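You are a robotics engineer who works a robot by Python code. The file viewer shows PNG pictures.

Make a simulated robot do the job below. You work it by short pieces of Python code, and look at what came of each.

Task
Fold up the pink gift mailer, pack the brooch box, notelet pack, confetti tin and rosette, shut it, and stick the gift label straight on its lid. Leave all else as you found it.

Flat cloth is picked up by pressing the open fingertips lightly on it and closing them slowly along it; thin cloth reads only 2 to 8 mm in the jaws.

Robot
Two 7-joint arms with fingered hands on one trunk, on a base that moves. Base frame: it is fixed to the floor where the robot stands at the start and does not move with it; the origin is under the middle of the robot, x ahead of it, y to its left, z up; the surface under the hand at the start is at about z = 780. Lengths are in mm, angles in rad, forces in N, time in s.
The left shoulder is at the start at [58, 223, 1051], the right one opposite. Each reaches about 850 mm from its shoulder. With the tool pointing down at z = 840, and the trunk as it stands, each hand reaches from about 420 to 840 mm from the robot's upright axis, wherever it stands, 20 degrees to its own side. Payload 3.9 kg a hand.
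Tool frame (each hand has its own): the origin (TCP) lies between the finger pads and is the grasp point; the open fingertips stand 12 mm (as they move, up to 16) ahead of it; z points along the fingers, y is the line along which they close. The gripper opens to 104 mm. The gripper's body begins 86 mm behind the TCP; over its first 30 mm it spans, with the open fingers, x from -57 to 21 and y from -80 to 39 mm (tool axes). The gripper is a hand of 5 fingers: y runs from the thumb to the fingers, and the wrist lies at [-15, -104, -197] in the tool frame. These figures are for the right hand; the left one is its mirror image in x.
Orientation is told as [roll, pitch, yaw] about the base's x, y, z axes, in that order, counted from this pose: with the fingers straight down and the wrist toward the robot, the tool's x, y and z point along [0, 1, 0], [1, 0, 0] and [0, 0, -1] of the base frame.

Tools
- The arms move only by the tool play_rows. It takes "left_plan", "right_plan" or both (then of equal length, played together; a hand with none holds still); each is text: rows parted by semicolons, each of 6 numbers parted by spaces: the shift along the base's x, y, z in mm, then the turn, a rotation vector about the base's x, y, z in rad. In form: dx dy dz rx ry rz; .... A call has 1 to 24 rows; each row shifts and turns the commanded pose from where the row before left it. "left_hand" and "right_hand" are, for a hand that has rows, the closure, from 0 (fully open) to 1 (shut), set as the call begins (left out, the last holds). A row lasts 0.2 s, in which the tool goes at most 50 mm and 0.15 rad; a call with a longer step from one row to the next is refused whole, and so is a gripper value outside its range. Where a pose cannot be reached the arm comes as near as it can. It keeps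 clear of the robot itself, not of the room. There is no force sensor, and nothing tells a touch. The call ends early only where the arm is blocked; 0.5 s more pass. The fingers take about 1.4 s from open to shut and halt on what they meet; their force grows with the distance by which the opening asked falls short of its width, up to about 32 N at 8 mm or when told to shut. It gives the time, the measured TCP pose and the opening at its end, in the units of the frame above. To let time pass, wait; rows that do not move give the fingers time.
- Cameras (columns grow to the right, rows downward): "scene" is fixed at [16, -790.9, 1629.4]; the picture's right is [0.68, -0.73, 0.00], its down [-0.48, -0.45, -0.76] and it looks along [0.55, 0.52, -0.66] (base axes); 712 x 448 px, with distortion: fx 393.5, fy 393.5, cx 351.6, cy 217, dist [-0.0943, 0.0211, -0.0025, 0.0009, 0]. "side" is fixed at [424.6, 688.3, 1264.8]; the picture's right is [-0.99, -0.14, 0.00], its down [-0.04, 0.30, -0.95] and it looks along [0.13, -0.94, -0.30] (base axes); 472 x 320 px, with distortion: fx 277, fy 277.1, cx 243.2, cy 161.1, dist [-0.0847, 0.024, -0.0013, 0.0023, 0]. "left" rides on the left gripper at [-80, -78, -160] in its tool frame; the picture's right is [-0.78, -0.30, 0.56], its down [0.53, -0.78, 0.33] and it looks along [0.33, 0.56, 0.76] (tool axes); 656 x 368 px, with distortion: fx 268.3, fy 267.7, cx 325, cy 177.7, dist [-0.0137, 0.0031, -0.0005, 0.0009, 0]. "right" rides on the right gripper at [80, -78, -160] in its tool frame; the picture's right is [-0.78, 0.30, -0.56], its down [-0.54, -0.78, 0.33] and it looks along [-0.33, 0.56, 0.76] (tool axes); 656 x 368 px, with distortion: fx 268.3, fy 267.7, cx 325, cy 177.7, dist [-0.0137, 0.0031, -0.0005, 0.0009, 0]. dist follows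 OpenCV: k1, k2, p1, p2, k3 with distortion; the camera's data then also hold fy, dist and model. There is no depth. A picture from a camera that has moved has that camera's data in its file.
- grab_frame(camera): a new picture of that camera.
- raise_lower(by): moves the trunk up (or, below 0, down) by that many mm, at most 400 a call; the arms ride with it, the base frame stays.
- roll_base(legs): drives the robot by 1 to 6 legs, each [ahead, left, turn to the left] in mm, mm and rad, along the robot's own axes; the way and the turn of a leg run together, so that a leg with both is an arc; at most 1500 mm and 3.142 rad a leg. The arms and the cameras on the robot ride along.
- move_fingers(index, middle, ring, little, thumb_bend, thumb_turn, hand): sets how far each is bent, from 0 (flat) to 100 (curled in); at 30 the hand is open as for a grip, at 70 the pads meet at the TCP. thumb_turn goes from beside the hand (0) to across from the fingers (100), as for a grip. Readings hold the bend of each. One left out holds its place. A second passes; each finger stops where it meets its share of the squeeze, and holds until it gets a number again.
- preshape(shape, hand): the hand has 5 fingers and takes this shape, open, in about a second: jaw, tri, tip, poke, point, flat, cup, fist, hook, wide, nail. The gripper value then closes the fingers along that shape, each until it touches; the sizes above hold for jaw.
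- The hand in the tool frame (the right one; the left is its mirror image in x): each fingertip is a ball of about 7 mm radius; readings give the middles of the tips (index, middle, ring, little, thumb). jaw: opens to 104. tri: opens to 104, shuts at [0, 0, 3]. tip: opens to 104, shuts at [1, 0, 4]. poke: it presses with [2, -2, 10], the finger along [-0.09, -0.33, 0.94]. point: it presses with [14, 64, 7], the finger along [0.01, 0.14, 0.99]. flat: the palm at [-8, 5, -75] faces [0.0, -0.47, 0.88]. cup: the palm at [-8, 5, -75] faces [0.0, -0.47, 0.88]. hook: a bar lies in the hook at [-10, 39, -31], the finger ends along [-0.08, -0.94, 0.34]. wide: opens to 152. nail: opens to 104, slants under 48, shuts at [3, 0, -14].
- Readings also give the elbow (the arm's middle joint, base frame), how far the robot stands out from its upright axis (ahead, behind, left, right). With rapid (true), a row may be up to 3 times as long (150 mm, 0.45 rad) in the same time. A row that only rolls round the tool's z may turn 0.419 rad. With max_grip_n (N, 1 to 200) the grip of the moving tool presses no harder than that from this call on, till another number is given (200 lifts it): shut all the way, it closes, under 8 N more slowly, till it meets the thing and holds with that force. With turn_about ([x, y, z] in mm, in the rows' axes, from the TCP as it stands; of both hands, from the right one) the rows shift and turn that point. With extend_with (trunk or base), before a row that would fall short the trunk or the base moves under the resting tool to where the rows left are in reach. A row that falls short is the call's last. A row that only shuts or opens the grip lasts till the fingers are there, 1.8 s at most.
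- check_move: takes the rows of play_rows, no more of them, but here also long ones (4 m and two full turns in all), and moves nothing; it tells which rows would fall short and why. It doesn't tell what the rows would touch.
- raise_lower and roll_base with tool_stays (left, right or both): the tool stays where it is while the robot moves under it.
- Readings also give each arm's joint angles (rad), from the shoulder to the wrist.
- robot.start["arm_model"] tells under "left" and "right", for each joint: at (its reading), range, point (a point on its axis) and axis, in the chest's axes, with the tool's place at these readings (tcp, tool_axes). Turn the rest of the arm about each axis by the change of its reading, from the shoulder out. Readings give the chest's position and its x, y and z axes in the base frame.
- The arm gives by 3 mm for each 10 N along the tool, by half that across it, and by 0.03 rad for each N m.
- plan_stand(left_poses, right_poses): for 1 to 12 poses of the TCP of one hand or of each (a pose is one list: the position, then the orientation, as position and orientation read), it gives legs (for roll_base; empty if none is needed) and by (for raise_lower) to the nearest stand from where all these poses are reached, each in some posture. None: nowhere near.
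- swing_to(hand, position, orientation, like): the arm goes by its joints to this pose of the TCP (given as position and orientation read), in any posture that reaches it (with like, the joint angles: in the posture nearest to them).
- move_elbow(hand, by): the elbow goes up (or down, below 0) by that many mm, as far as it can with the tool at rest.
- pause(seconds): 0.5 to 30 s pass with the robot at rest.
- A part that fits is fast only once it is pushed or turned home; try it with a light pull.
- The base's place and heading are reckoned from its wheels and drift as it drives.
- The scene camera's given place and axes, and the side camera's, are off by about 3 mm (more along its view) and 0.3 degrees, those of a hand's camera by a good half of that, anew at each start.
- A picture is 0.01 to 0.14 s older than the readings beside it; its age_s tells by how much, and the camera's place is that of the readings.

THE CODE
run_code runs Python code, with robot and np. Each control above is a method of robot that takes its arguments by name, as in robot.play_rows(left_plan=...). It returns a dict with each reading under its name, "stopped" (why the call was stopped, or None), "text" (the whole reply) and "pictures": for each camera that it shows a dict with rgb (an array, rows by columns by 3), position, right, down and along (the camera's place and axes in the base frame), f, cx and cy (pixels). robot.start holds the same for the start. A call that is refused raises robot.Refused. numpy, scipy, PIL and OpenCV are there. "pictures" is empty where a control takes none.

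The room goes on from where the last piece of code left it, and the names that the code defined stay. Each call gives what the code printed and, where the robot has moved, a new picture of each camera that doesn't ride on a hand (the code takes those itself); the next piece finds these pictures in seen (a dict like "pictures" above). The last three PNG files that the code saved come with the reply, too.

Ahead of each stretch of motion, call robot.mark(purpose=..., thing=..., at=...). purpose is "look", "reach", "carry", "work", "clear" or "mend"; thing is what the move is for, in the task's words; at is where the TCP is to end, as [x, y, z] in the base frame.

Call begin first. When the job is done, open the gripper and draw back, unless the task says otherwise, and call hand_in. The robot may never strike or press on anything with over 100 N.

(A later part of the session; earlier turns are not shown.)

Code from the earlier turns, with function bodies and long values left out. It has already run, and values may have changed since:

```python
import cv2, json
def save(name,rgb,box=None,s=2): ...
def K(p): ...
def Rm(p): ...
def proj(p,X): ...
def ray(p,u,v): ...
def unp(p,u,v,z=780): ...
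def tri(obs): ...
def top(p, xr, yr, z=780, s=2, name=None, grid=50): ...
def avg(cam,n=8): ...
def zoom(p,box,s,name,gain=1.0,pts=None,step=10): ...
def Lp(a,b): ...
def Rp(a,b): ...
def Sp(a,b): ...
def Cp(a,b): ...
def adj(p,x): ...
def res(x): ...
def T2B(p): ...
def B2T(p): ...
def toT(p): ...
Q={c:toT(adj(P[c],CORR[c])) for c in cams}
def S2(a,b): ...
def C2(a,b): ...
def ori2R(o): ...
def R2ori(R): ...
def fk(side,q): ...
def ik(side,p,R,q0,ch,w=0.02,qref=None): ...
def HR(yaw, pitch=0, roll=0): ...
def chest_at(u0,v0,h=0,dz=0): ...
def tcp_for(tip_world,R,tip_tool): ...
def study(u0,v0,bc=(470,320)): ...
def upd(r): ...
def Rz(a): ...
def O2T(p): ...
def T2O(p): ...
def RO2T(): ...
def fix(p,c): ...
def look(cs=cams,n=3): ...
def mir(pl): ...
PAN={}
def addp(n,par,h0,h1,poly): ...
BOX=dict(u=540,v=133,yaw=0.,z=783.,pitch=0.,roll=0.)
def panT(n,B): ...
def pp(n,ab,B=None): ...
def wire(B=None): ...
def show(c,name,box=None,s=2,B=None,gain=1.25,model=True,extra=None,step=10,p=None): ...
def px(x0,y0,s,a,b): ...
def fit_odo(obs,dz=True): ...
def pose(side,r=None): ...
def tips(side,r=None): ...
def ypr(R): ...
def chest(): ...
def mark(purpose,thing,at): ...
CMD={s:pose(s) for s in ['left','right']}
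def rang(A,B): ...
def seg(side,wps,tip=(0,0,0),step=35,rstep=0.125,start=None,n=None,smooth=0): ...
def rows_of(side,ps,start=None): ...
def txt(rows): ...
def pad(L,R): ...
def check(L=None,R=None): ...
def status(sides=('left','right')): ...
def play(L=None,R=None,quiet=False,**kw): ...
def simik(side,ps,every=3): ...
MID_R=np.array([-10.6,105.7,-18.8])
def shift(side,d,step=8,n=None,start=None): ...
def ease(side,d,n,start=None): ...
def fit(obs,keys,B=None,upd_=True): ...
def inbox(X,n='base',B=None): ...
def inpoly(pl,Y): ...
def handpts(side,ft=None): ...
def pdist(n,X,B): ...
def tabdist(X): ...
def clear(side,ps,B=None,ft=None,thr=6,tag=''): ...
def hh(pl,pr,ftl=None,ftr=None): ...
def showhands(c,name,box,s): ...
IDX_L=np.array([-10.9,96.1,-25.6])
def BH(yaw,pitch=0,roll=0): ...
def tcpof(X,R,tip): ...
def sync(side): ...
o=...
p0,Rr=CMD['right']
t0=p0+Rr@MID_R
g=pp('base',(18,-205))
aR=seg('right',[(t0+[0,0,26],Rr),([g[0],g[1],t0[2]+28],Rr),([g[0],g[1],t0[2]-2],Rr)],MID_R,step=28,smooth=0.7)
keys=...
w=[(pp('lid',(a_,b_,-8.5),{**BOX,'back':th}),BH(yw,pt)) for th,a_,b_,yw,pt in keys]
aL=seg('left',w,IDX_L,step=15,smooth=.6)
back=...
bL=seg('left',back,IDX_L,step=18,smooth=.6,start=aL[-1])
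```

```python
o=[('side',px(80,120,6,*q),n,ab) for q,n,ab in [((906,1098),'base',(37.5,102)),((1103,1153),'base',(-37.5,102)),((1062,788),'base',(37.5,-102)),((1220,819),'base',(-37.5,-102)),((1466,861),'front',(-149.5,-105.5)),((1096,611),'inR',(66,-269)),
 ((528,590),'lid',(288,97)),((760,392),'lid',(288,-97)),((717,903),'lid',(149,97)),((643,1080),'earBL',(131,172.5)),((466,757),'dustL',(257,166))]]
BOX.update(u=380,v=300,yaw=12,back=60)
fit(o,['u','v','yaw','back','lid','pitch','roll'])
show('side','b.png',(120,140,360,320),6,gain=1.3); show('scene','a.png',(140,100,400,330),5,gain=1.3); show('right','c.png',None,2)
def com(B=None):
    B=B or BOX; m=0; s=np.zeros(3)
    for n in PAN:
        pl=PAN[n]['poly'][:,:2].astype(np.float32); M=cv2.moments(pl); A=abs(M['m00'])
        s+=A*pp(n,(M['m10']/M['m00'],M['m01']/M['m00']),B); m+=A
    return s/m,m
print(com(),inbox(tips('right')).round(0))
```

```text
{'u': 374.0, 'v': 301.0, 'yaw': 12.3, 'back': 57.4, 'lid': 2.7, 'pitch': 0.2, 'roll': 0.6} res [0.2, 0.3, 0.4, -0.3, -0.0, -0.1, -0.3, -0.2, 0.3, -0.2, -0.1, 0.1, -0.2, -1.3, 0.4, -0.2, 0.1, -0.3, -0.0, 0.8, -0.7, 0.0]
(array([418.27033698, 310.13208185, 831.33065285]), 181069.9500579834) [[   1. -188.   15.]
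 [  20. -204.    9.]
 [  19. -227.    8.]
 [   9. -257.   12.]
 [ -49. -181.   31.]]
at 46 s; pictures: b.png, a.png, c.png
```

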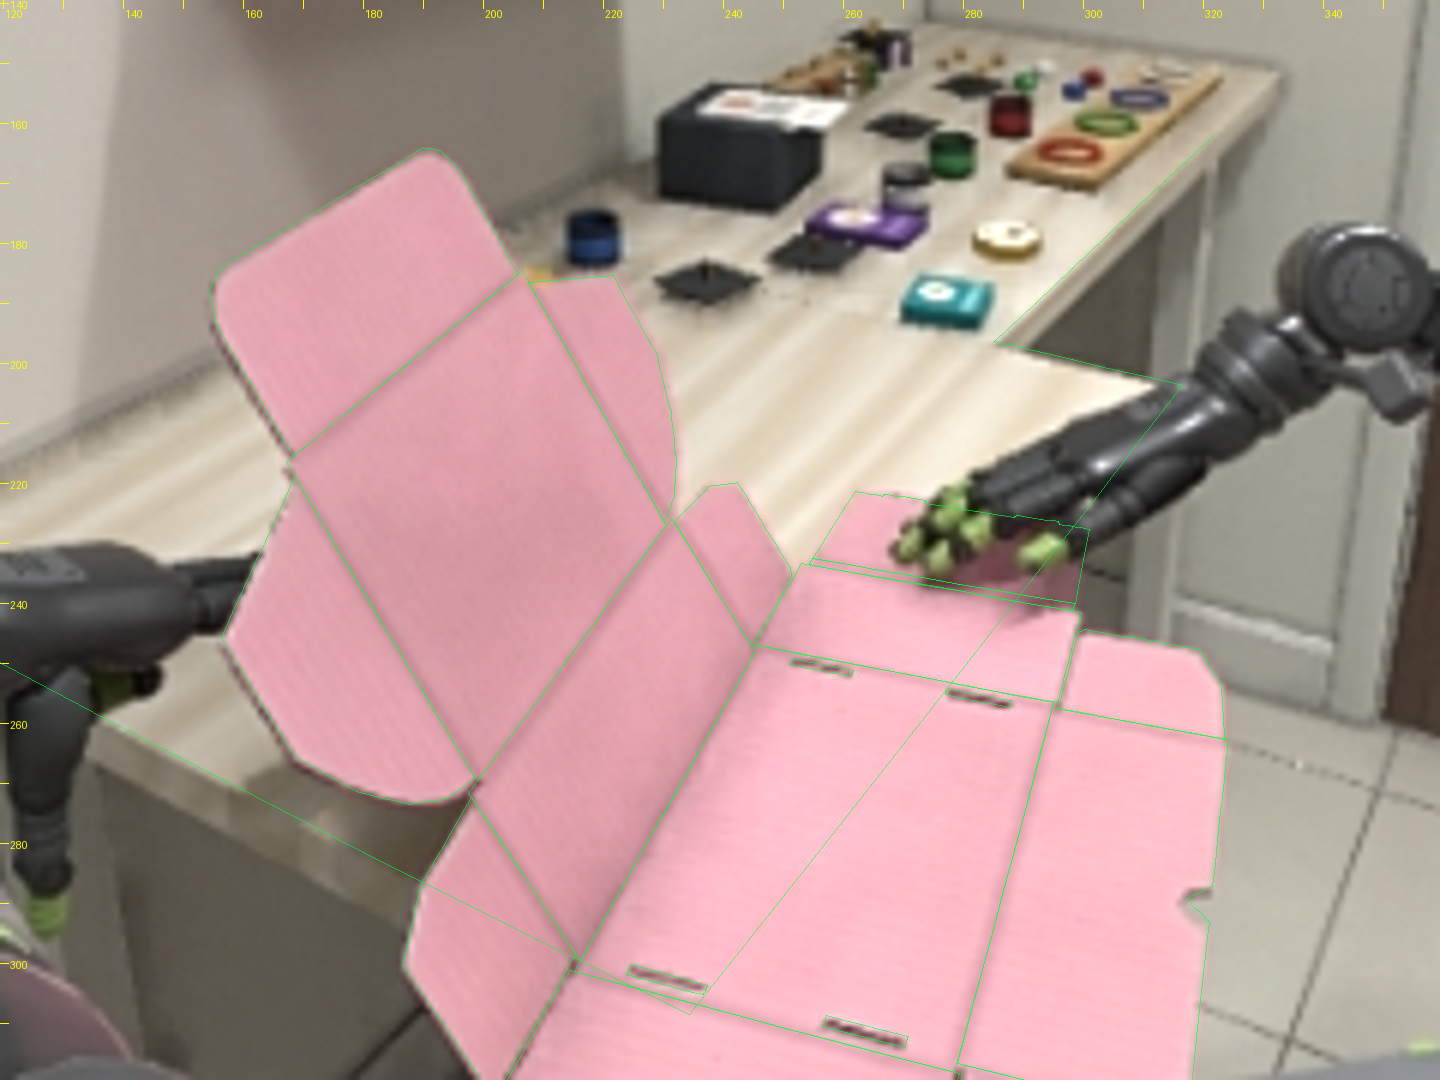

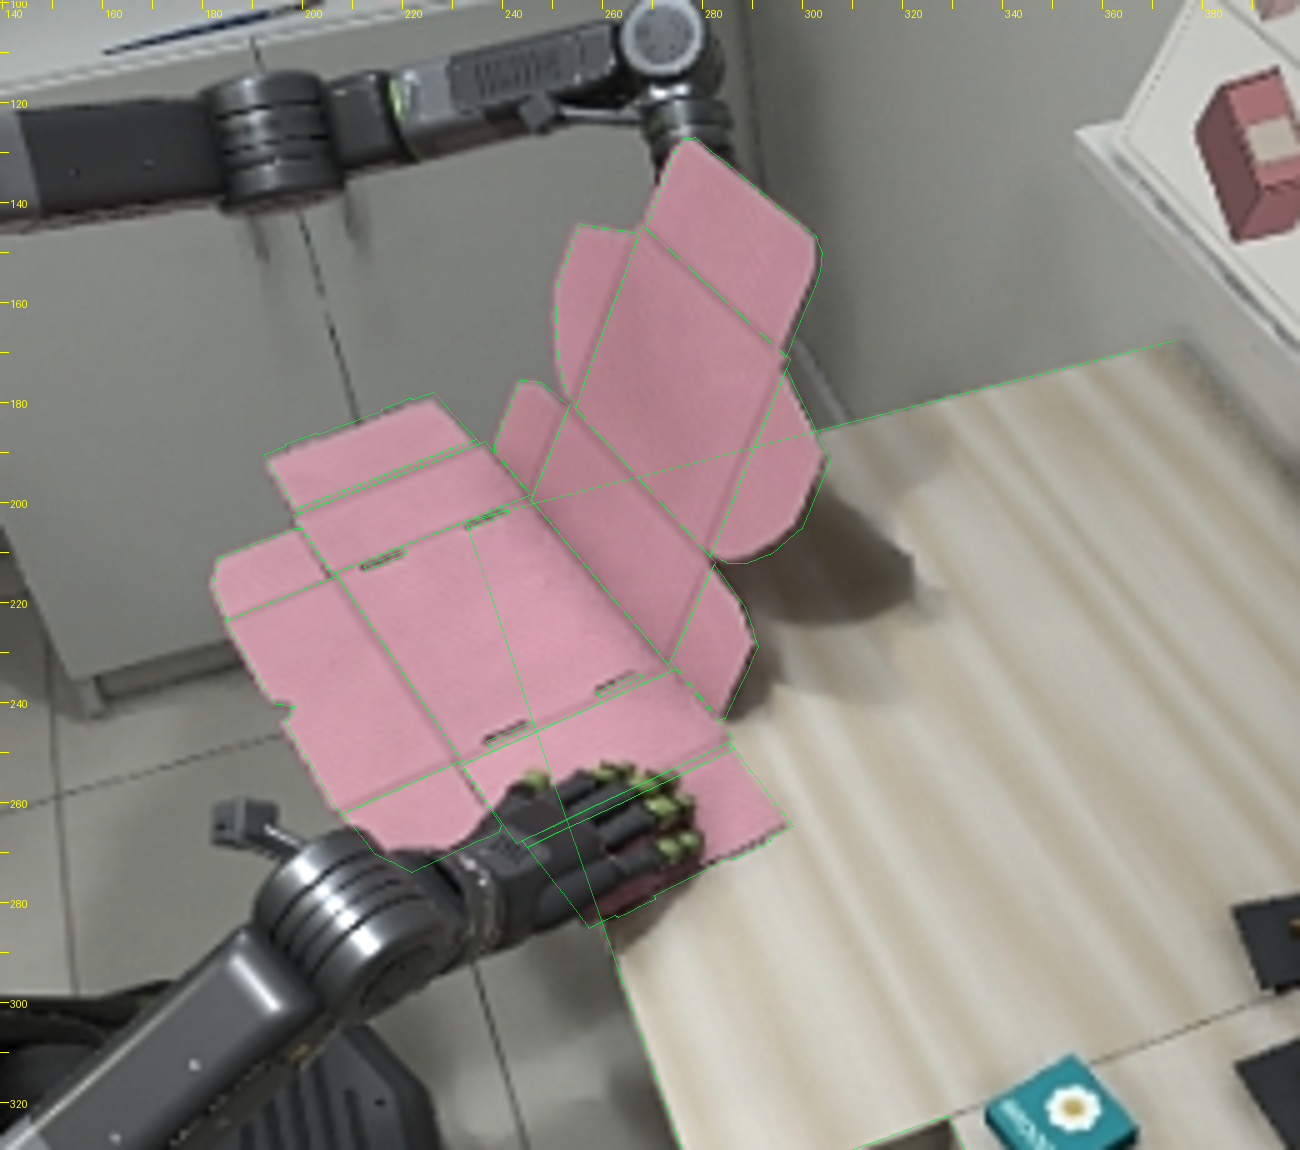

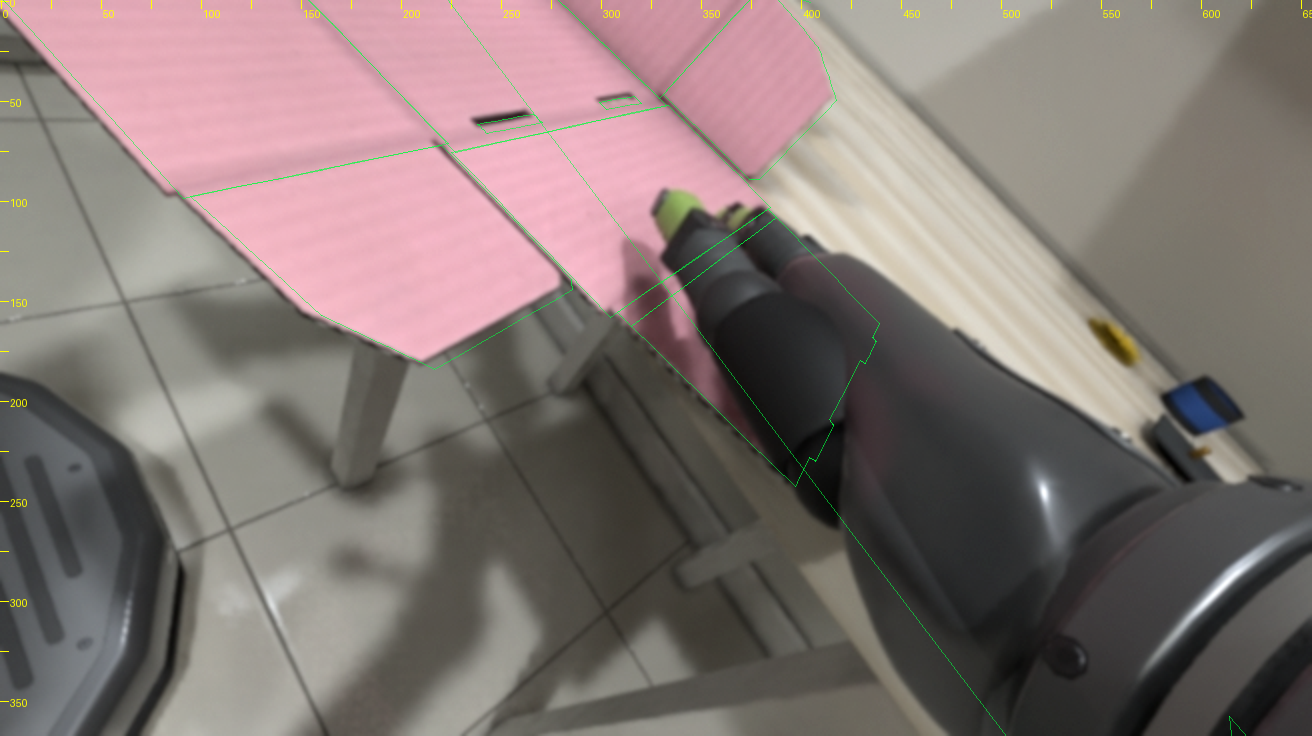

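```python
BOX.update(pitch=0,roll=0,lid=2,back=57.5)
FLAT_R=np.array([[10.9,96.4,-25.7],[-10.6,105.7,-18.8],[-32.8,97.8,-23.7],[-55.0,76.6,-35.8],[39.8,56.2,-46.6]])
p0,Rr=CMD['right']; t0=p0+Rr@MID_R; print(t0)
# commanded tip z 772.5 gives about 13 N; true tip = commanded + 3
R1=HR(42,6,4)
g0=pp('base',(30,30,30)); g1=pp('base',(64,52,11))
B1={**BOX,'u':447,'v':300,'yaw':0}
g2=pp('base',(66,52,11),B1)
aR=seg('right',[(t0+[0,0,30],Rr),(pp('base',(10,-60,38)),R1),(g0,R1),(g1,R1)],MID_R,step=30,smooth=0.7)
bR=seg('right',[(g2,HR(34,6,4))],MID_R,step=11,start=aR[-1])
for i,x in enumerate(aR): clear('right',x,ft=FLAT_R,tag=str(i))
clear('right',bR[-1],B1,ft=FLAT_R); print(inbox(FLAT_R@bR[-1][1].T+bR[-1][0],B=B1).round(0))
R2=HR(42,11,8.5)
print(((FLAT_R-MID_R)@R2.T)[:,2].round(1))
h=tcpof(pp('base',(-46,42,7),B1),R2,MID_R)
for th in (150,160,165,170): clear('right',h,{**B1,'back':th},ft=FLAT_R,thr=12,tag=str(th))
check(R=aR+bR+[h]); simik('right',aR+bR+[h],4)
clear('left',pose('left'),B1,thr=20)
```

```text
[435.82791113 108.41584762 772.5       ]
0 | spR:midTIP 6i; inR:midTIP 6i
1 | 
2 | 
3 | 
4 | 
5 | 
6 | 
7 | 
8 | 
9 | 
10 | base:midTIP 3i; back:ringTIP 2i
 | base:midTIP 3i; back:ringTIP -1i
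[[46. 64. 18.]
 [66. 52. 11.]
 [72. 29. 13.]
 [66. -3. 22.]
 [-5. 63. 37.]]
[ 8.   0.   0.   4.5 24.9]
150 | base:midTIP -1i; front:idxTIP 8i; tuck:adapter -6i; TABLE:midTIP 2
160 | base:midTIP -1i; front:idxTIP 8i; lid:palm -3i; tuck:adapter -27i; dustR:palm -3i; TABLE:midTIP 2
165 | base:midTIP -1i; front:idxTIP 8i; lid:palm -16o; tuck:adapter -21o; dustR:palm -11o; TABLE:midTIP 2
170 | base:midTIP -1i; front:idxTIP 8i; lid:midP -10i; tuck:thumbB -7o; dustR:palm 5o; TABLE:midTIP 2
right hand would fall short: row 6, 7, 8 (row 6: joint 4 at its end (1 is at the shoulder); short by 7.0 mm and 0.0 rad; another posture of the arm reaches the last pose; with extend_with the robot looks for a place from which the rows are in reach)
right fingertips at the last pose, as now bent (base frame): [[488.0, 179.0, 799.0], [507.0, 162.0, 793.0], [505.0, 140.0, 792.0], [492.0, 109.0, 797.0], [438.0, 188.0, 817.0]]
0 [-0.06  0.84  0.26  2.24  1.29 -1.22 -0.2 ] 0.0 elbow [ -10. -131.  839.] wrist [262. -47. 941.]
4 [ 0.16  0.79 -0.05  2.47  1.03 -1.36  0.07] 0.0 elbow [  39. -115.  820.] wrist [244.  50. 969.]
8 [ 0.42  0.5  -0.49  2.5   0.65 -1.58  0.26] 0.0 elbow [110. -32. 773.] wrist [240. 160. 968.]
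12 [ 0.5   0.37 -0.61  2.31  0.53 -1.53  0.25] 0.0 elbow [139.   9. 764.] wrist [282. 203. 949.]
16 [ 0.56  0.33 -0.59  2.2   0.51 -1.52  0.26] 0.0 elbow [156.  20. 768.] wrist [311. 207. 949.]
20 [ 0.28  0.51 -0.5   2.42  0.62 -1.32  0.19] 0.0 elbow [ 72. -35. 764.] wrist [243. 159. 923.]
 | back:midTIP 16i; lid:midD -6i; dustL:midP -8i
at 46 s; pictures: scene, side
```

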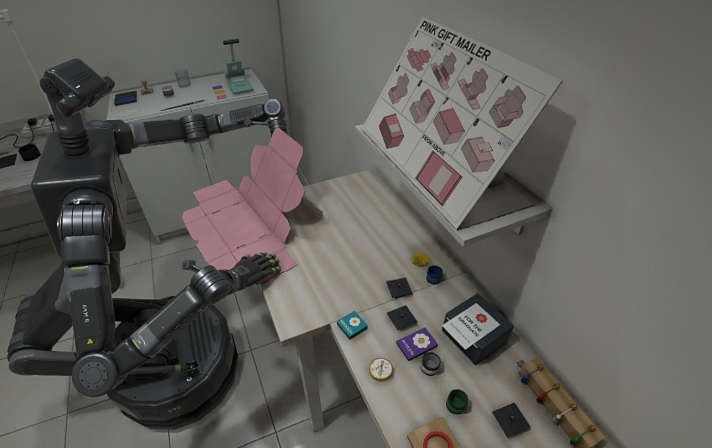

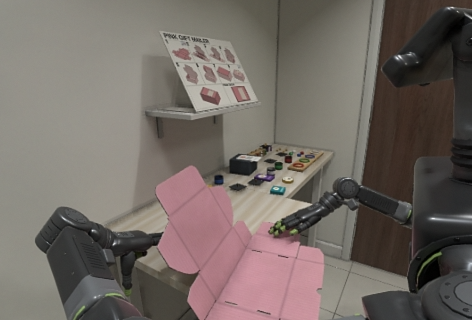

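```python
def mind(side,ps,B,ft,panels):
    H,r,nm=handpts(side,ft); r=r.copy()
    for i,n in enumerate(nm):
        if n=='adapter': r[i]=31
        if n=='wrist': r[i]=52
    X=H@ps[1].T+ps[0]; out={}
    for n in panels:
        d,Y=pdist(n,X,B); ins=inpoly(PAN[n]['poly'][:,:2],Y)
        d=np.where(ins,Y[:,2],d)-r-1.3; out[n]=round(float(d.min()))
    return out
for yw in (55,65,75,85):
  for b_ in (-30,-60,-85):
    for pt in (13,17):
        best=None
        R2=HR(yw,pt,0); 
        rl=min(np.arange(0,12,.5),key=lambda r:abs(((FLAT_R-MID_R)@HR(yw,pt,r).T)[2,2]))
        R2=HR(yw,pt,rl)
        h=tcpof(pp('base',(-56,b_,7),B1),R2,MID_R)
        print(yw,b_,pt,rl,mind('right',h,{**B1,'back':162},FLAT_R,['back','lid','tuck','dustR','earBR']))
```

```text
55 -30 13 8.0 {'back': 27, 'lid': 4, 'tuck': 13, 'dustR': -9, 'earBR': 35}
55 -30 17 6.5 {'back': 28, 'lid': 10, 'tuck': 19, 'dustR': 0, 'earBR': 36}
55 -60 13 8.0 {'back': 28, 'lid': 11, 'tuck': 21, 'dustR': -3, 'earBR': 29}
55 -60 17 6.5 {'back': 29, 'lid': 14, 'tuck': 27, 'dustR': 4, 'earBR': 30}
55 -85 13 8.0 {'back': 35, 'lid': 18, 'tuck': 27, 'dustR': 1, 'earBR': 31}
55 -85 17 6.5 {'back': 35, 'lid': 20, 'tuck': 32, 'dustR': 9, 'earBR': 32}
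65 -30 13 8.0 {'back': 19, 'lid': 3, 'tuck': 18, 'dustR': -14, 'earBR': 27}
65 -30 17 6.5 {'back': 20, 'lid': 7, 'tuck': 25, 'dustR': -5, 'earBR': 28}
65 -60 13 8.0 {'back': 20, 'lid': 9, 'tuck': 25, 'dustR': -7, 'earBR': 21}
65 -60 17 6.5 {'back': 21, 'lid': 11, 'tuck': 30, 'dustR': -1, 'earBR': 22}
65 -85 13 8.0 {'back': 31, 'lid': 18, 'tuck': 34, 'dustR': 0, 'earBR': 23}
65 -85 17 6.5 {'back': 32, 'lid': 19, 'tuck': 38, 'dustR': 7, 'earBR': 24}
75 -30 13 8.0 {'back': 13, 'lid': 0, 'tuck': 27, 'dustR': -18, 'earBR': 16}
75 -30 17 6.5 {'back': 14, 'lid': 4, 'tuck': 32, 'dustR': -10, 'earBR': 18}
75 -60 13 8.0 {'back': 13, 'lid': 6, 'tuck': 31, 'dustR': -10, 'earBR': 14}
75 -60 17 6.5 {'back': 14, 'lid': 9, 'tuck': 35, 'dustR': -3, 'earBR': 15}
75 -85 13 8.0 {'back': 23, 'lid': 16, 'tuck': 43, 'dustR': -1, 'earBR': 15}
75 -85 17 6.5 {'back': 24, 'lid': 17, 'tuck': 46, 'dustR': 3, 'earBR': 16}
85 -30 13 8.0 {'back': 3, 'lid': -3, 'tuck': 35, 'dustR': -21, 'earBR': 5}
85 -30 17 6.5 {'back': 4, 'lid': 0, 'tuck': 38, 'dustR': -13, 'earBR': 6}
85 -60 13 8.0 {'back': 6, 'lid': 4, 'tuck': 39, 'dustR': -12, 'earBR': 6}
85 -60 17 6.5 {'back': 7, 'lid': 6, 'tuck': 42, 'dustR': -6, 'earBR': 8}
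85 -85 13 8.0 {'back': 14, 'lid': 14, 'tuck': 53, 'dustR': -3, 'earBR': 8}
85 -85 17 6.5 {'back': 16, 'lid': 15, 'tuck': 56, 'dustR': 1, 'earBR': 9}
at 46 s; pictures: none, as the robot has not moved
```

```python
R1=HR(55,8,6); RING_R=FLAT_R[2]
aR=seg('right',[(t0+(Rr@(RING_R-MID_R))+[0,0,32],Rr),(pp('base',(35,-70,36)),R1),(pp('base',(48,15,26)),R1),(pp('base',(62,33,9)),R1)],RING_R,step=30,smooth=0.7)
bR=seg('right',[(pp('base',(68,33,9),B1),HR(48,8,6))],RING_R,step=11,start=aR[-1])
for i,x in enumerate(aR): clear('right',x,ft=FLAT_R,tag=str(i))
clear('right',bR[-1],B1,ft=FLAT_R); print(inbox(FLAT_R@bR[-1][1].T+bR[-1][0],B=B1).round(0))
sync('left')
aL=seg('left',[(pp('lid',(168,45,-20),{**B1,'back':57}),HR(-88,14))],IDX_L,step=12)
clear('left',aL[-1],B1,thr=15); clear('left',aL[-1],BOX,thr=15); simik('left',aL,10)
check(aL,aR+bR)
```

```text
0 | inR:midTIP 6i
1 | 
2 | 
3 | 
4 | 
5 | 
6 | 
7 | 
8 | 
9 | 
10 | base:midTIP -0i; back:ringTIP 5i; TABLE:midTIP 3
 | base:midTIP -0i; back:ringTIP -0i; TABLE:midTIP 3
[[ 34.  60.  15.]
 [ 57.  54.   8.]
 [ 68.  33.   9.]
 [ 70.   1.  16.]
 [-14.  46.  33.]]
 | lid:idxP -0o; dustL:palm -9o
 | 
0 [ 1.38  0.42 -0.89  0.88  1.81 -1.53 -1.31] 0.0 elbow [315. 680. 955.] wrist [606. 609. 994.]
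4 [ 1.34  0.37 -0.89  0.88  1.78 -1.38 -1.23] 0.0 elbow [316. 666. 943.] wrist [605. 582. 972.]
every row is in reach
left fingertips at the last pose, as now bent (base frame): [[679.0, 93.0, 855.0], [696.0, 75.0, 853.0], [753.0, 185.0, 865.0], [766.0, 182.0, 870.0], [737.0, 226.0, 791.0]]
right fingertips at the last pose, as now bent (base frame): [[587.0, 149.0, 800.0], [606.0, 134.0, 794.0], [607.0, 111.0, 794.0], [597.0, 80.0, 801.0], [536.0, 155.0, 818.0]]
at 46 s; pictures: scene, side
```

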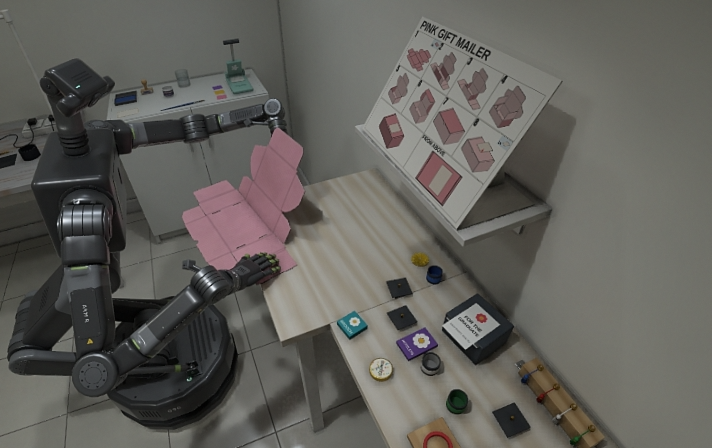

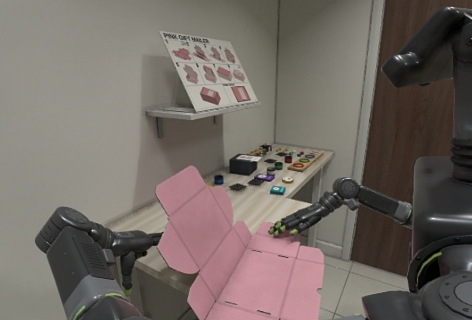

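```python
aL=seg('left',[(pp('lid',(168,45,-24),{**B1,'back':57}),HR(-92,20))],IDX_L,step=10)
clear('left',aL[-1],B1,thr=15); check(aL)
mark('mend','pink gift mailer',bR[-1][0])
play(aL,aR+bR)
BOX.update(B1)
look()
show('side','b.png',(100,140,340,320),6,gain=1.3); show('scene','a.png',(160,100,400,330),5,gain=1.3)
```

```text
| lid:idxP 10o; dustL:palm 7o
every row is in reach
left fingertips at the last pose, as now bent (base frame): [[682.0, 92.0, 853.0], [698.0, 73.0, 852.0], [762.0, 179.0, 851.0], [775.0, 176.0, 856.0], [746.0, 213.0, 774.0]]
left tcp [603.8 425.6 797.4] [-91.9  20.3  -0.2] err [-0.9 -0.5  2.2] [-0.3  0.2  0.1] q [ 1.36  0.29 -0.83  0.66  1.84 -1.45 -1.43] gap 143.6 bend [0.0, 0.0, 100.0, 100.0, 30.0, 95.0]
   tips [[589.9, 344.7, 853.6], [611.0, 332.3, 853.3], [629.6, 455.1, 852.4], [643.4, 457.7, 856.8], [601.9, 481.1, 774.7]]
right tcp [425.5 286.3 760.8] [48.   8.3  5.9] err [-0.5 -0.3  2.4] [ 0.2 -0.3  0. ] q [ 0.62  0.43 -0.54  2.05  0.82 -1.36  0.01] gap 96.1 bend [0.0, 0.0, 0.0, 2.0, 70.0, 0.0]
   tips [[480.6, 359.9, 801.1], [503.6, 355.6, 794.6], [514.4, 333.0, 794.8], [513.7, 299.3, 798.4], [431.9, 345.5, 818.8]]
at 51 s; pictures: scene, side, b.png, a.png
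```

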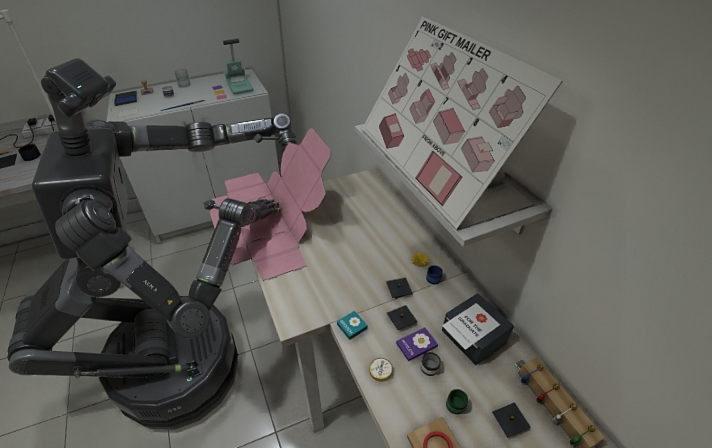

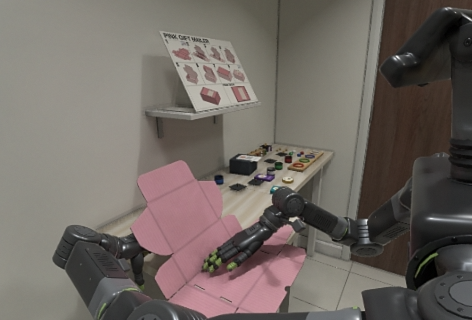

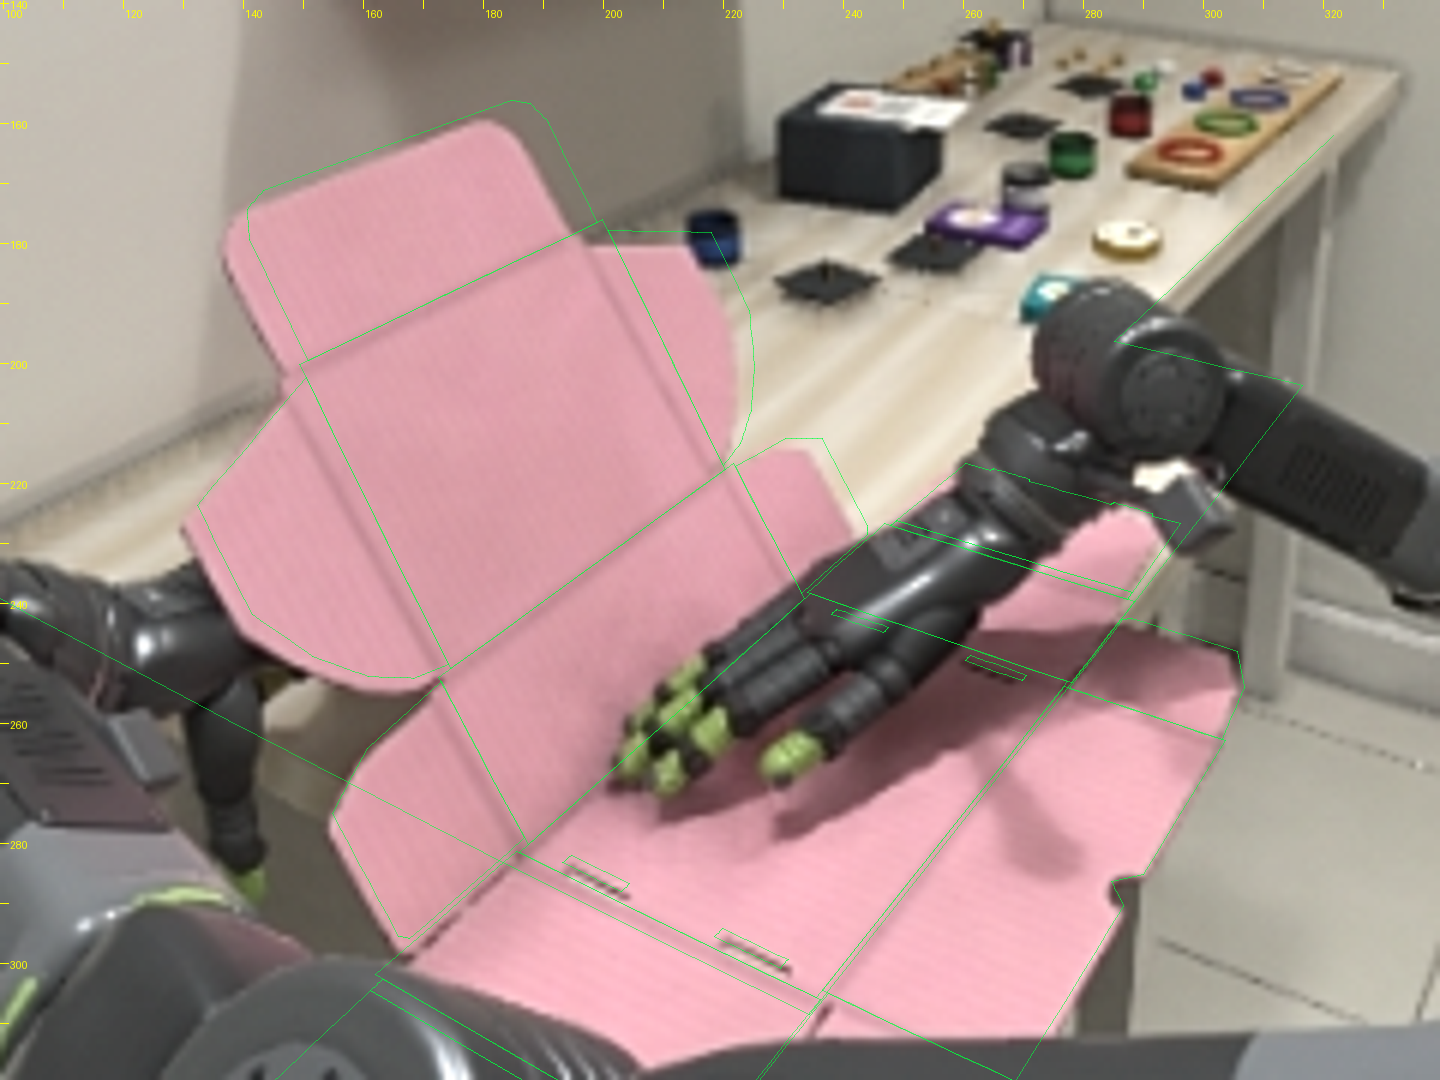

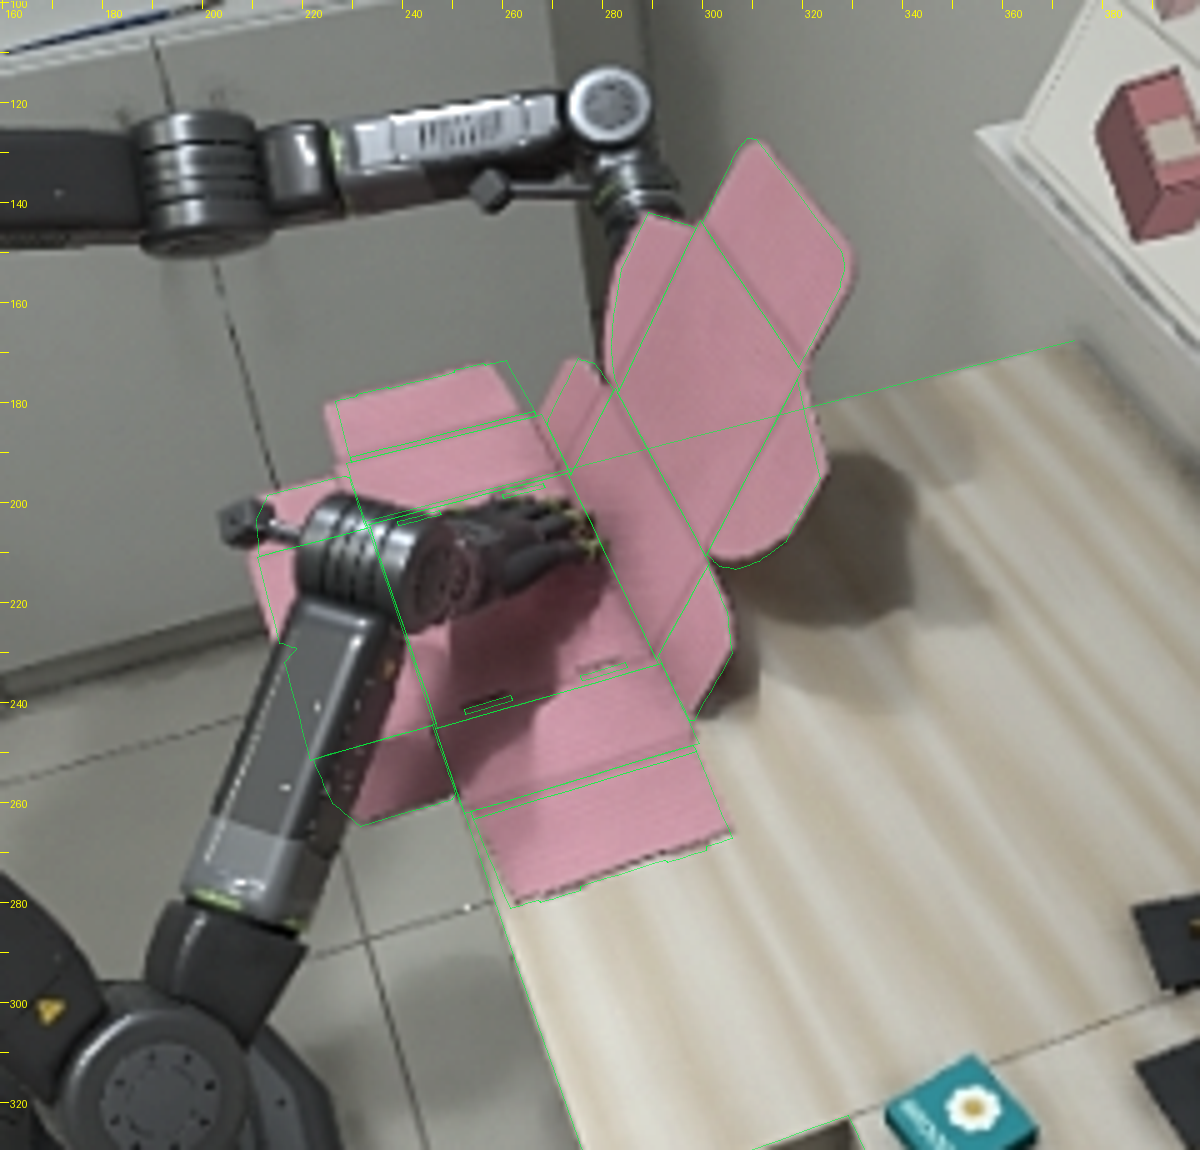

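```python
o=[('side',px(100,140,6,*q),n,ab) for q,n,ab in [((597,884),'base',(37.5,102)),((753,956),'base',(-37.5,102)),((1124,905),'front',(-149.5,10)),((283,378),'lid',(288,97)),((580,238),'lid',(288,-97)),((180,527),'dustL',(257,166)),((329,828),'earBL',(131,172.5))]]
o+=[('scene',px(160,100,5,*q),n,ab) for q,n,ab in [((514,905),'inR',(-66,-269)),((733,830),'inR',(66,-269)),((325,404),'inL',(-66,269)),((496,360),'inL',(66,269))]]
fit(o,['u','v','yaw','back','lid'])
R2=BH(55,14,7.5); print(((FLAT_R-MID_R)@R2.T)[:,2].round(1))
g=pp('base',(-52,-50)); print(g)
aR=seg('right',[(pp('base',(20,10,22)),BH(52,12,7)),(g+[0,0,14],R2)],MID_R,step=25,smooth=.7)
aR+=seg('right',[(g+[0,0,-13],R2)],MID_R,step=9,start=aR[-1])
h=tcpof(g+[0,0,7],R2,MID_R)
print(mind('right',h,{**BOX,'back':163},FLAT_R,['back','lid','tuck','dustR','earBR']))
keys=[(65,170,42,-12,-93,20),(78,170,30,-10,-96,16),(92,170,15,-8.5,-98,10),(110,170,8,-8.5,-98,2),(130,170,5,-8.5,-96,-6),(147,170,5,-8.5,-93,-12),(162,170,5,-8.5,-90,-15)]
w=[(pp('lid',(a_,b_,o_),{**BOX,'back':th}),BH(yw,pt)) for th,a_,b_,o_,yw,pt in keys]
for k,x in zip(keys,w): clear('left',tcpof(*x,IDX_L),{**BOX,'back':k[0]},tag=str(k[0])+' '+hh(tcpof(*x,IDX_L),h,ftr=FLAT_R),thr=10)
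aL=seg('left',w,IDX_L,step=14,smooth=.6)
check(R=aR); check(aL); simik('right',aR,10)
```

```text
{'u': 445.0, 'v': 303.4, 'yaw': 1.1, 'back': 55.4, 'lid': 0.8} res [-0.0, -0.1, 0.4, 0.1, 0.7, 0.7, -0.7, 0.5, 0.1, -1.1, 0.0, -0.8, -0.2, -0.1, 0.2, -0.1, 0.4, 0.3, 0.2, -0.4, -0.1, -0.1]
[ 7.1  0.  -0.   3.7 21.2]
[393.96945509 252.41094739 783.        ]
{'back': 23, 'lid': 6, 'tuck': 20, 'dustR': -5, 'earBR': 25}
65 idxTIP-ringTIP 197 | lid:idxP -1o; dustL:idxP -3o
78 idxTIP-ringTIP 178 | lid:idxP 1o; dustL:idxP 1o
92 idxTIP-ringTIP 155 | lid:idxTIP 0o; dustL:idxP 7o
110 idxTIP-midTIP 129 | lid:idxTIP -0o
130 idxTIP-midTIP 99 | lid:idxTIP -0o
147 idxTIP-midTIP 75 | back:midTIP 5o; lid:idxTIP -0o
162 idxTIP-midTIP 57 | back:midTIP -1o; lid:midTIP -0o
every row is in reach
right fingertips at the last pose, as now bent (base frame): [[444.0, 94.0, 778.0], [466.0, 84.0, 774.0], [471.0, 59.0, 772.0], [462.0, 27.0, 772.0], [392.0, 90.0, 793.0]]
every row is in reach
left fingertips at the last pose, as now bent (base frame): [[515.0, 121.0, 822.0], [532.0, 105.0, 815.0], [583.0, 194.0, 885.0], [595.0, 189.0, 890.0], [579.0, 265.0, 836.0]]
0 [ 0.57  0.49 -0.49  2.08  0.91 -1.32 -0.05] 0.0 elbow [154. -31. 790.] wrist [355. 143. 936.]
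9 [ 0.09  0.78 -0.15  2.23  1.27 -1.1  -0.44] 0.0 elbow [  23. -111.  816.] wrist [279.  32. 890.]
at 51 s; pictures: scene, side
```

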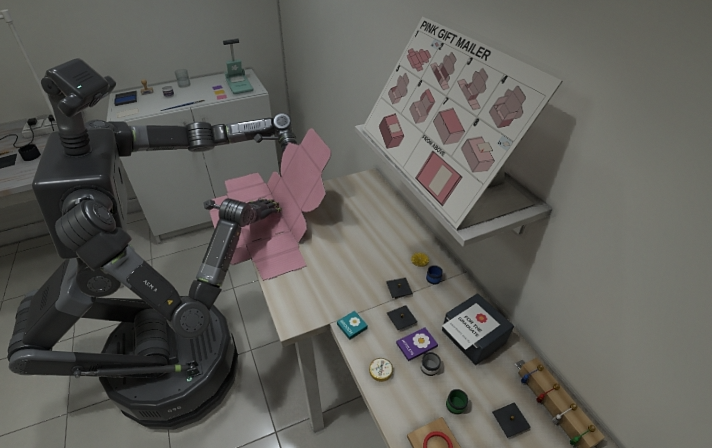

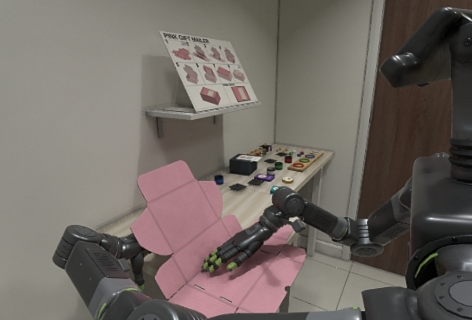

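```python
g=pp('base',(-45,-52))
aR=seg('right',[(pp('base',(20,10,22)),BH(52,12,7)),(g+[0,0,14],R2)],MID_R,step=25,smooth=.7)
aR+=seg('right',[(g+[0,0,-13],R2)],MID_R,step=9,start=aR[-1])
mark('reach','pink gift mailer: hold the floor',aR[-1][0])
play(R=aR)
sync('left')
aL=seg('left',w,IDX_L,step=13,smooth=.6)
mark('work','pink gift mailer: back wall',aL[-1][0])
play(L=aL+[aL[-1]]*2)
BOX['back']=160
look(['side','scene','left'],1); show('scene','a.png',(160,100,400,330),5,gain=1.3); show('side','b.png',(100,140,340,320),6,gain=1.3); show('left','c.png',None,2)
```

```text
left tcp [603.2 424.2 796.3] [-91.9  20.3  -0.2] err [-1.5 -2.   1.1] [-0.3  0.2  0.1] q [ 1.36  0.29 -0.83  0.65  1.84 -1.45 -1.43] gap 143.6 bend [0.0, 0.0, 100.0, 100.0, 30.0, 95.0]
   tips [[589.3, 343.2, 852.5], [610.4, 330.9, 852.2], [629.0, 453.7, 851.3], [642.8, 456.2, 855.7], [601.3, 479.7, 773.6]]
right tcp [334.9 176.4 736.2] [56.2 16.4  6.4] err [-0.5  0.3  8.5] [ 1.4 -2.3 -0.2] q [ 0.09  0.78 -0.13  2.23  1.29 -1.07 -0.46] gap 96.1 bend [0.0, 0.0, 0.0, 0.0, 70.0, 0.0]
   tips [[374.5, 252.7, 788.1], [399.9, 251.1, 788.0], [412.6, 230.5, 787.9], [418.8, 197.6, 786.2], [328.2, 228.4, 800.8]]
left tcp [438.6 410.6 830.7] [-86.7 -11.7   0.4] err [4.8 2.9 9.2] [-3.2 -0.5  2.1] q [ 1.39  0.56 -1.12  1.76  1.49 -1.47 -0.41] gap 147.5 bend [0.0, 1.0, 100.0, 100.0, 30.0, 95.0]
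   tips [[431.8, 305.8, 839.2], [456.8, 304.8, 827.6], [463.0, 408.5, 893.7], [476.5, 409.5, 899.1], [431.4, 469.3, 840.8]]
right tcp [334.5 178.3 737.9] [56.5 17.5  6.2] err [-0.9  2.2 10.2] [ 2.2 -3.   0. ] q [ 0.09  0.78 -0.13  2.23  1.31 -1.06 -0.48] gap 0.0 bend [0.0, 0.0, 1.0, 0.0, 70.0, 0.0]
   tips [[374.1, 253.0, 792.0], [396.6, 251.1, 786.9], [411.9, 231.2, 786.3], [418.5, 198.5, 789.9], [326.9, 229.4, 803.1]]
at 58 s; pictures: scene, side, a.png, b.png, c.png
```

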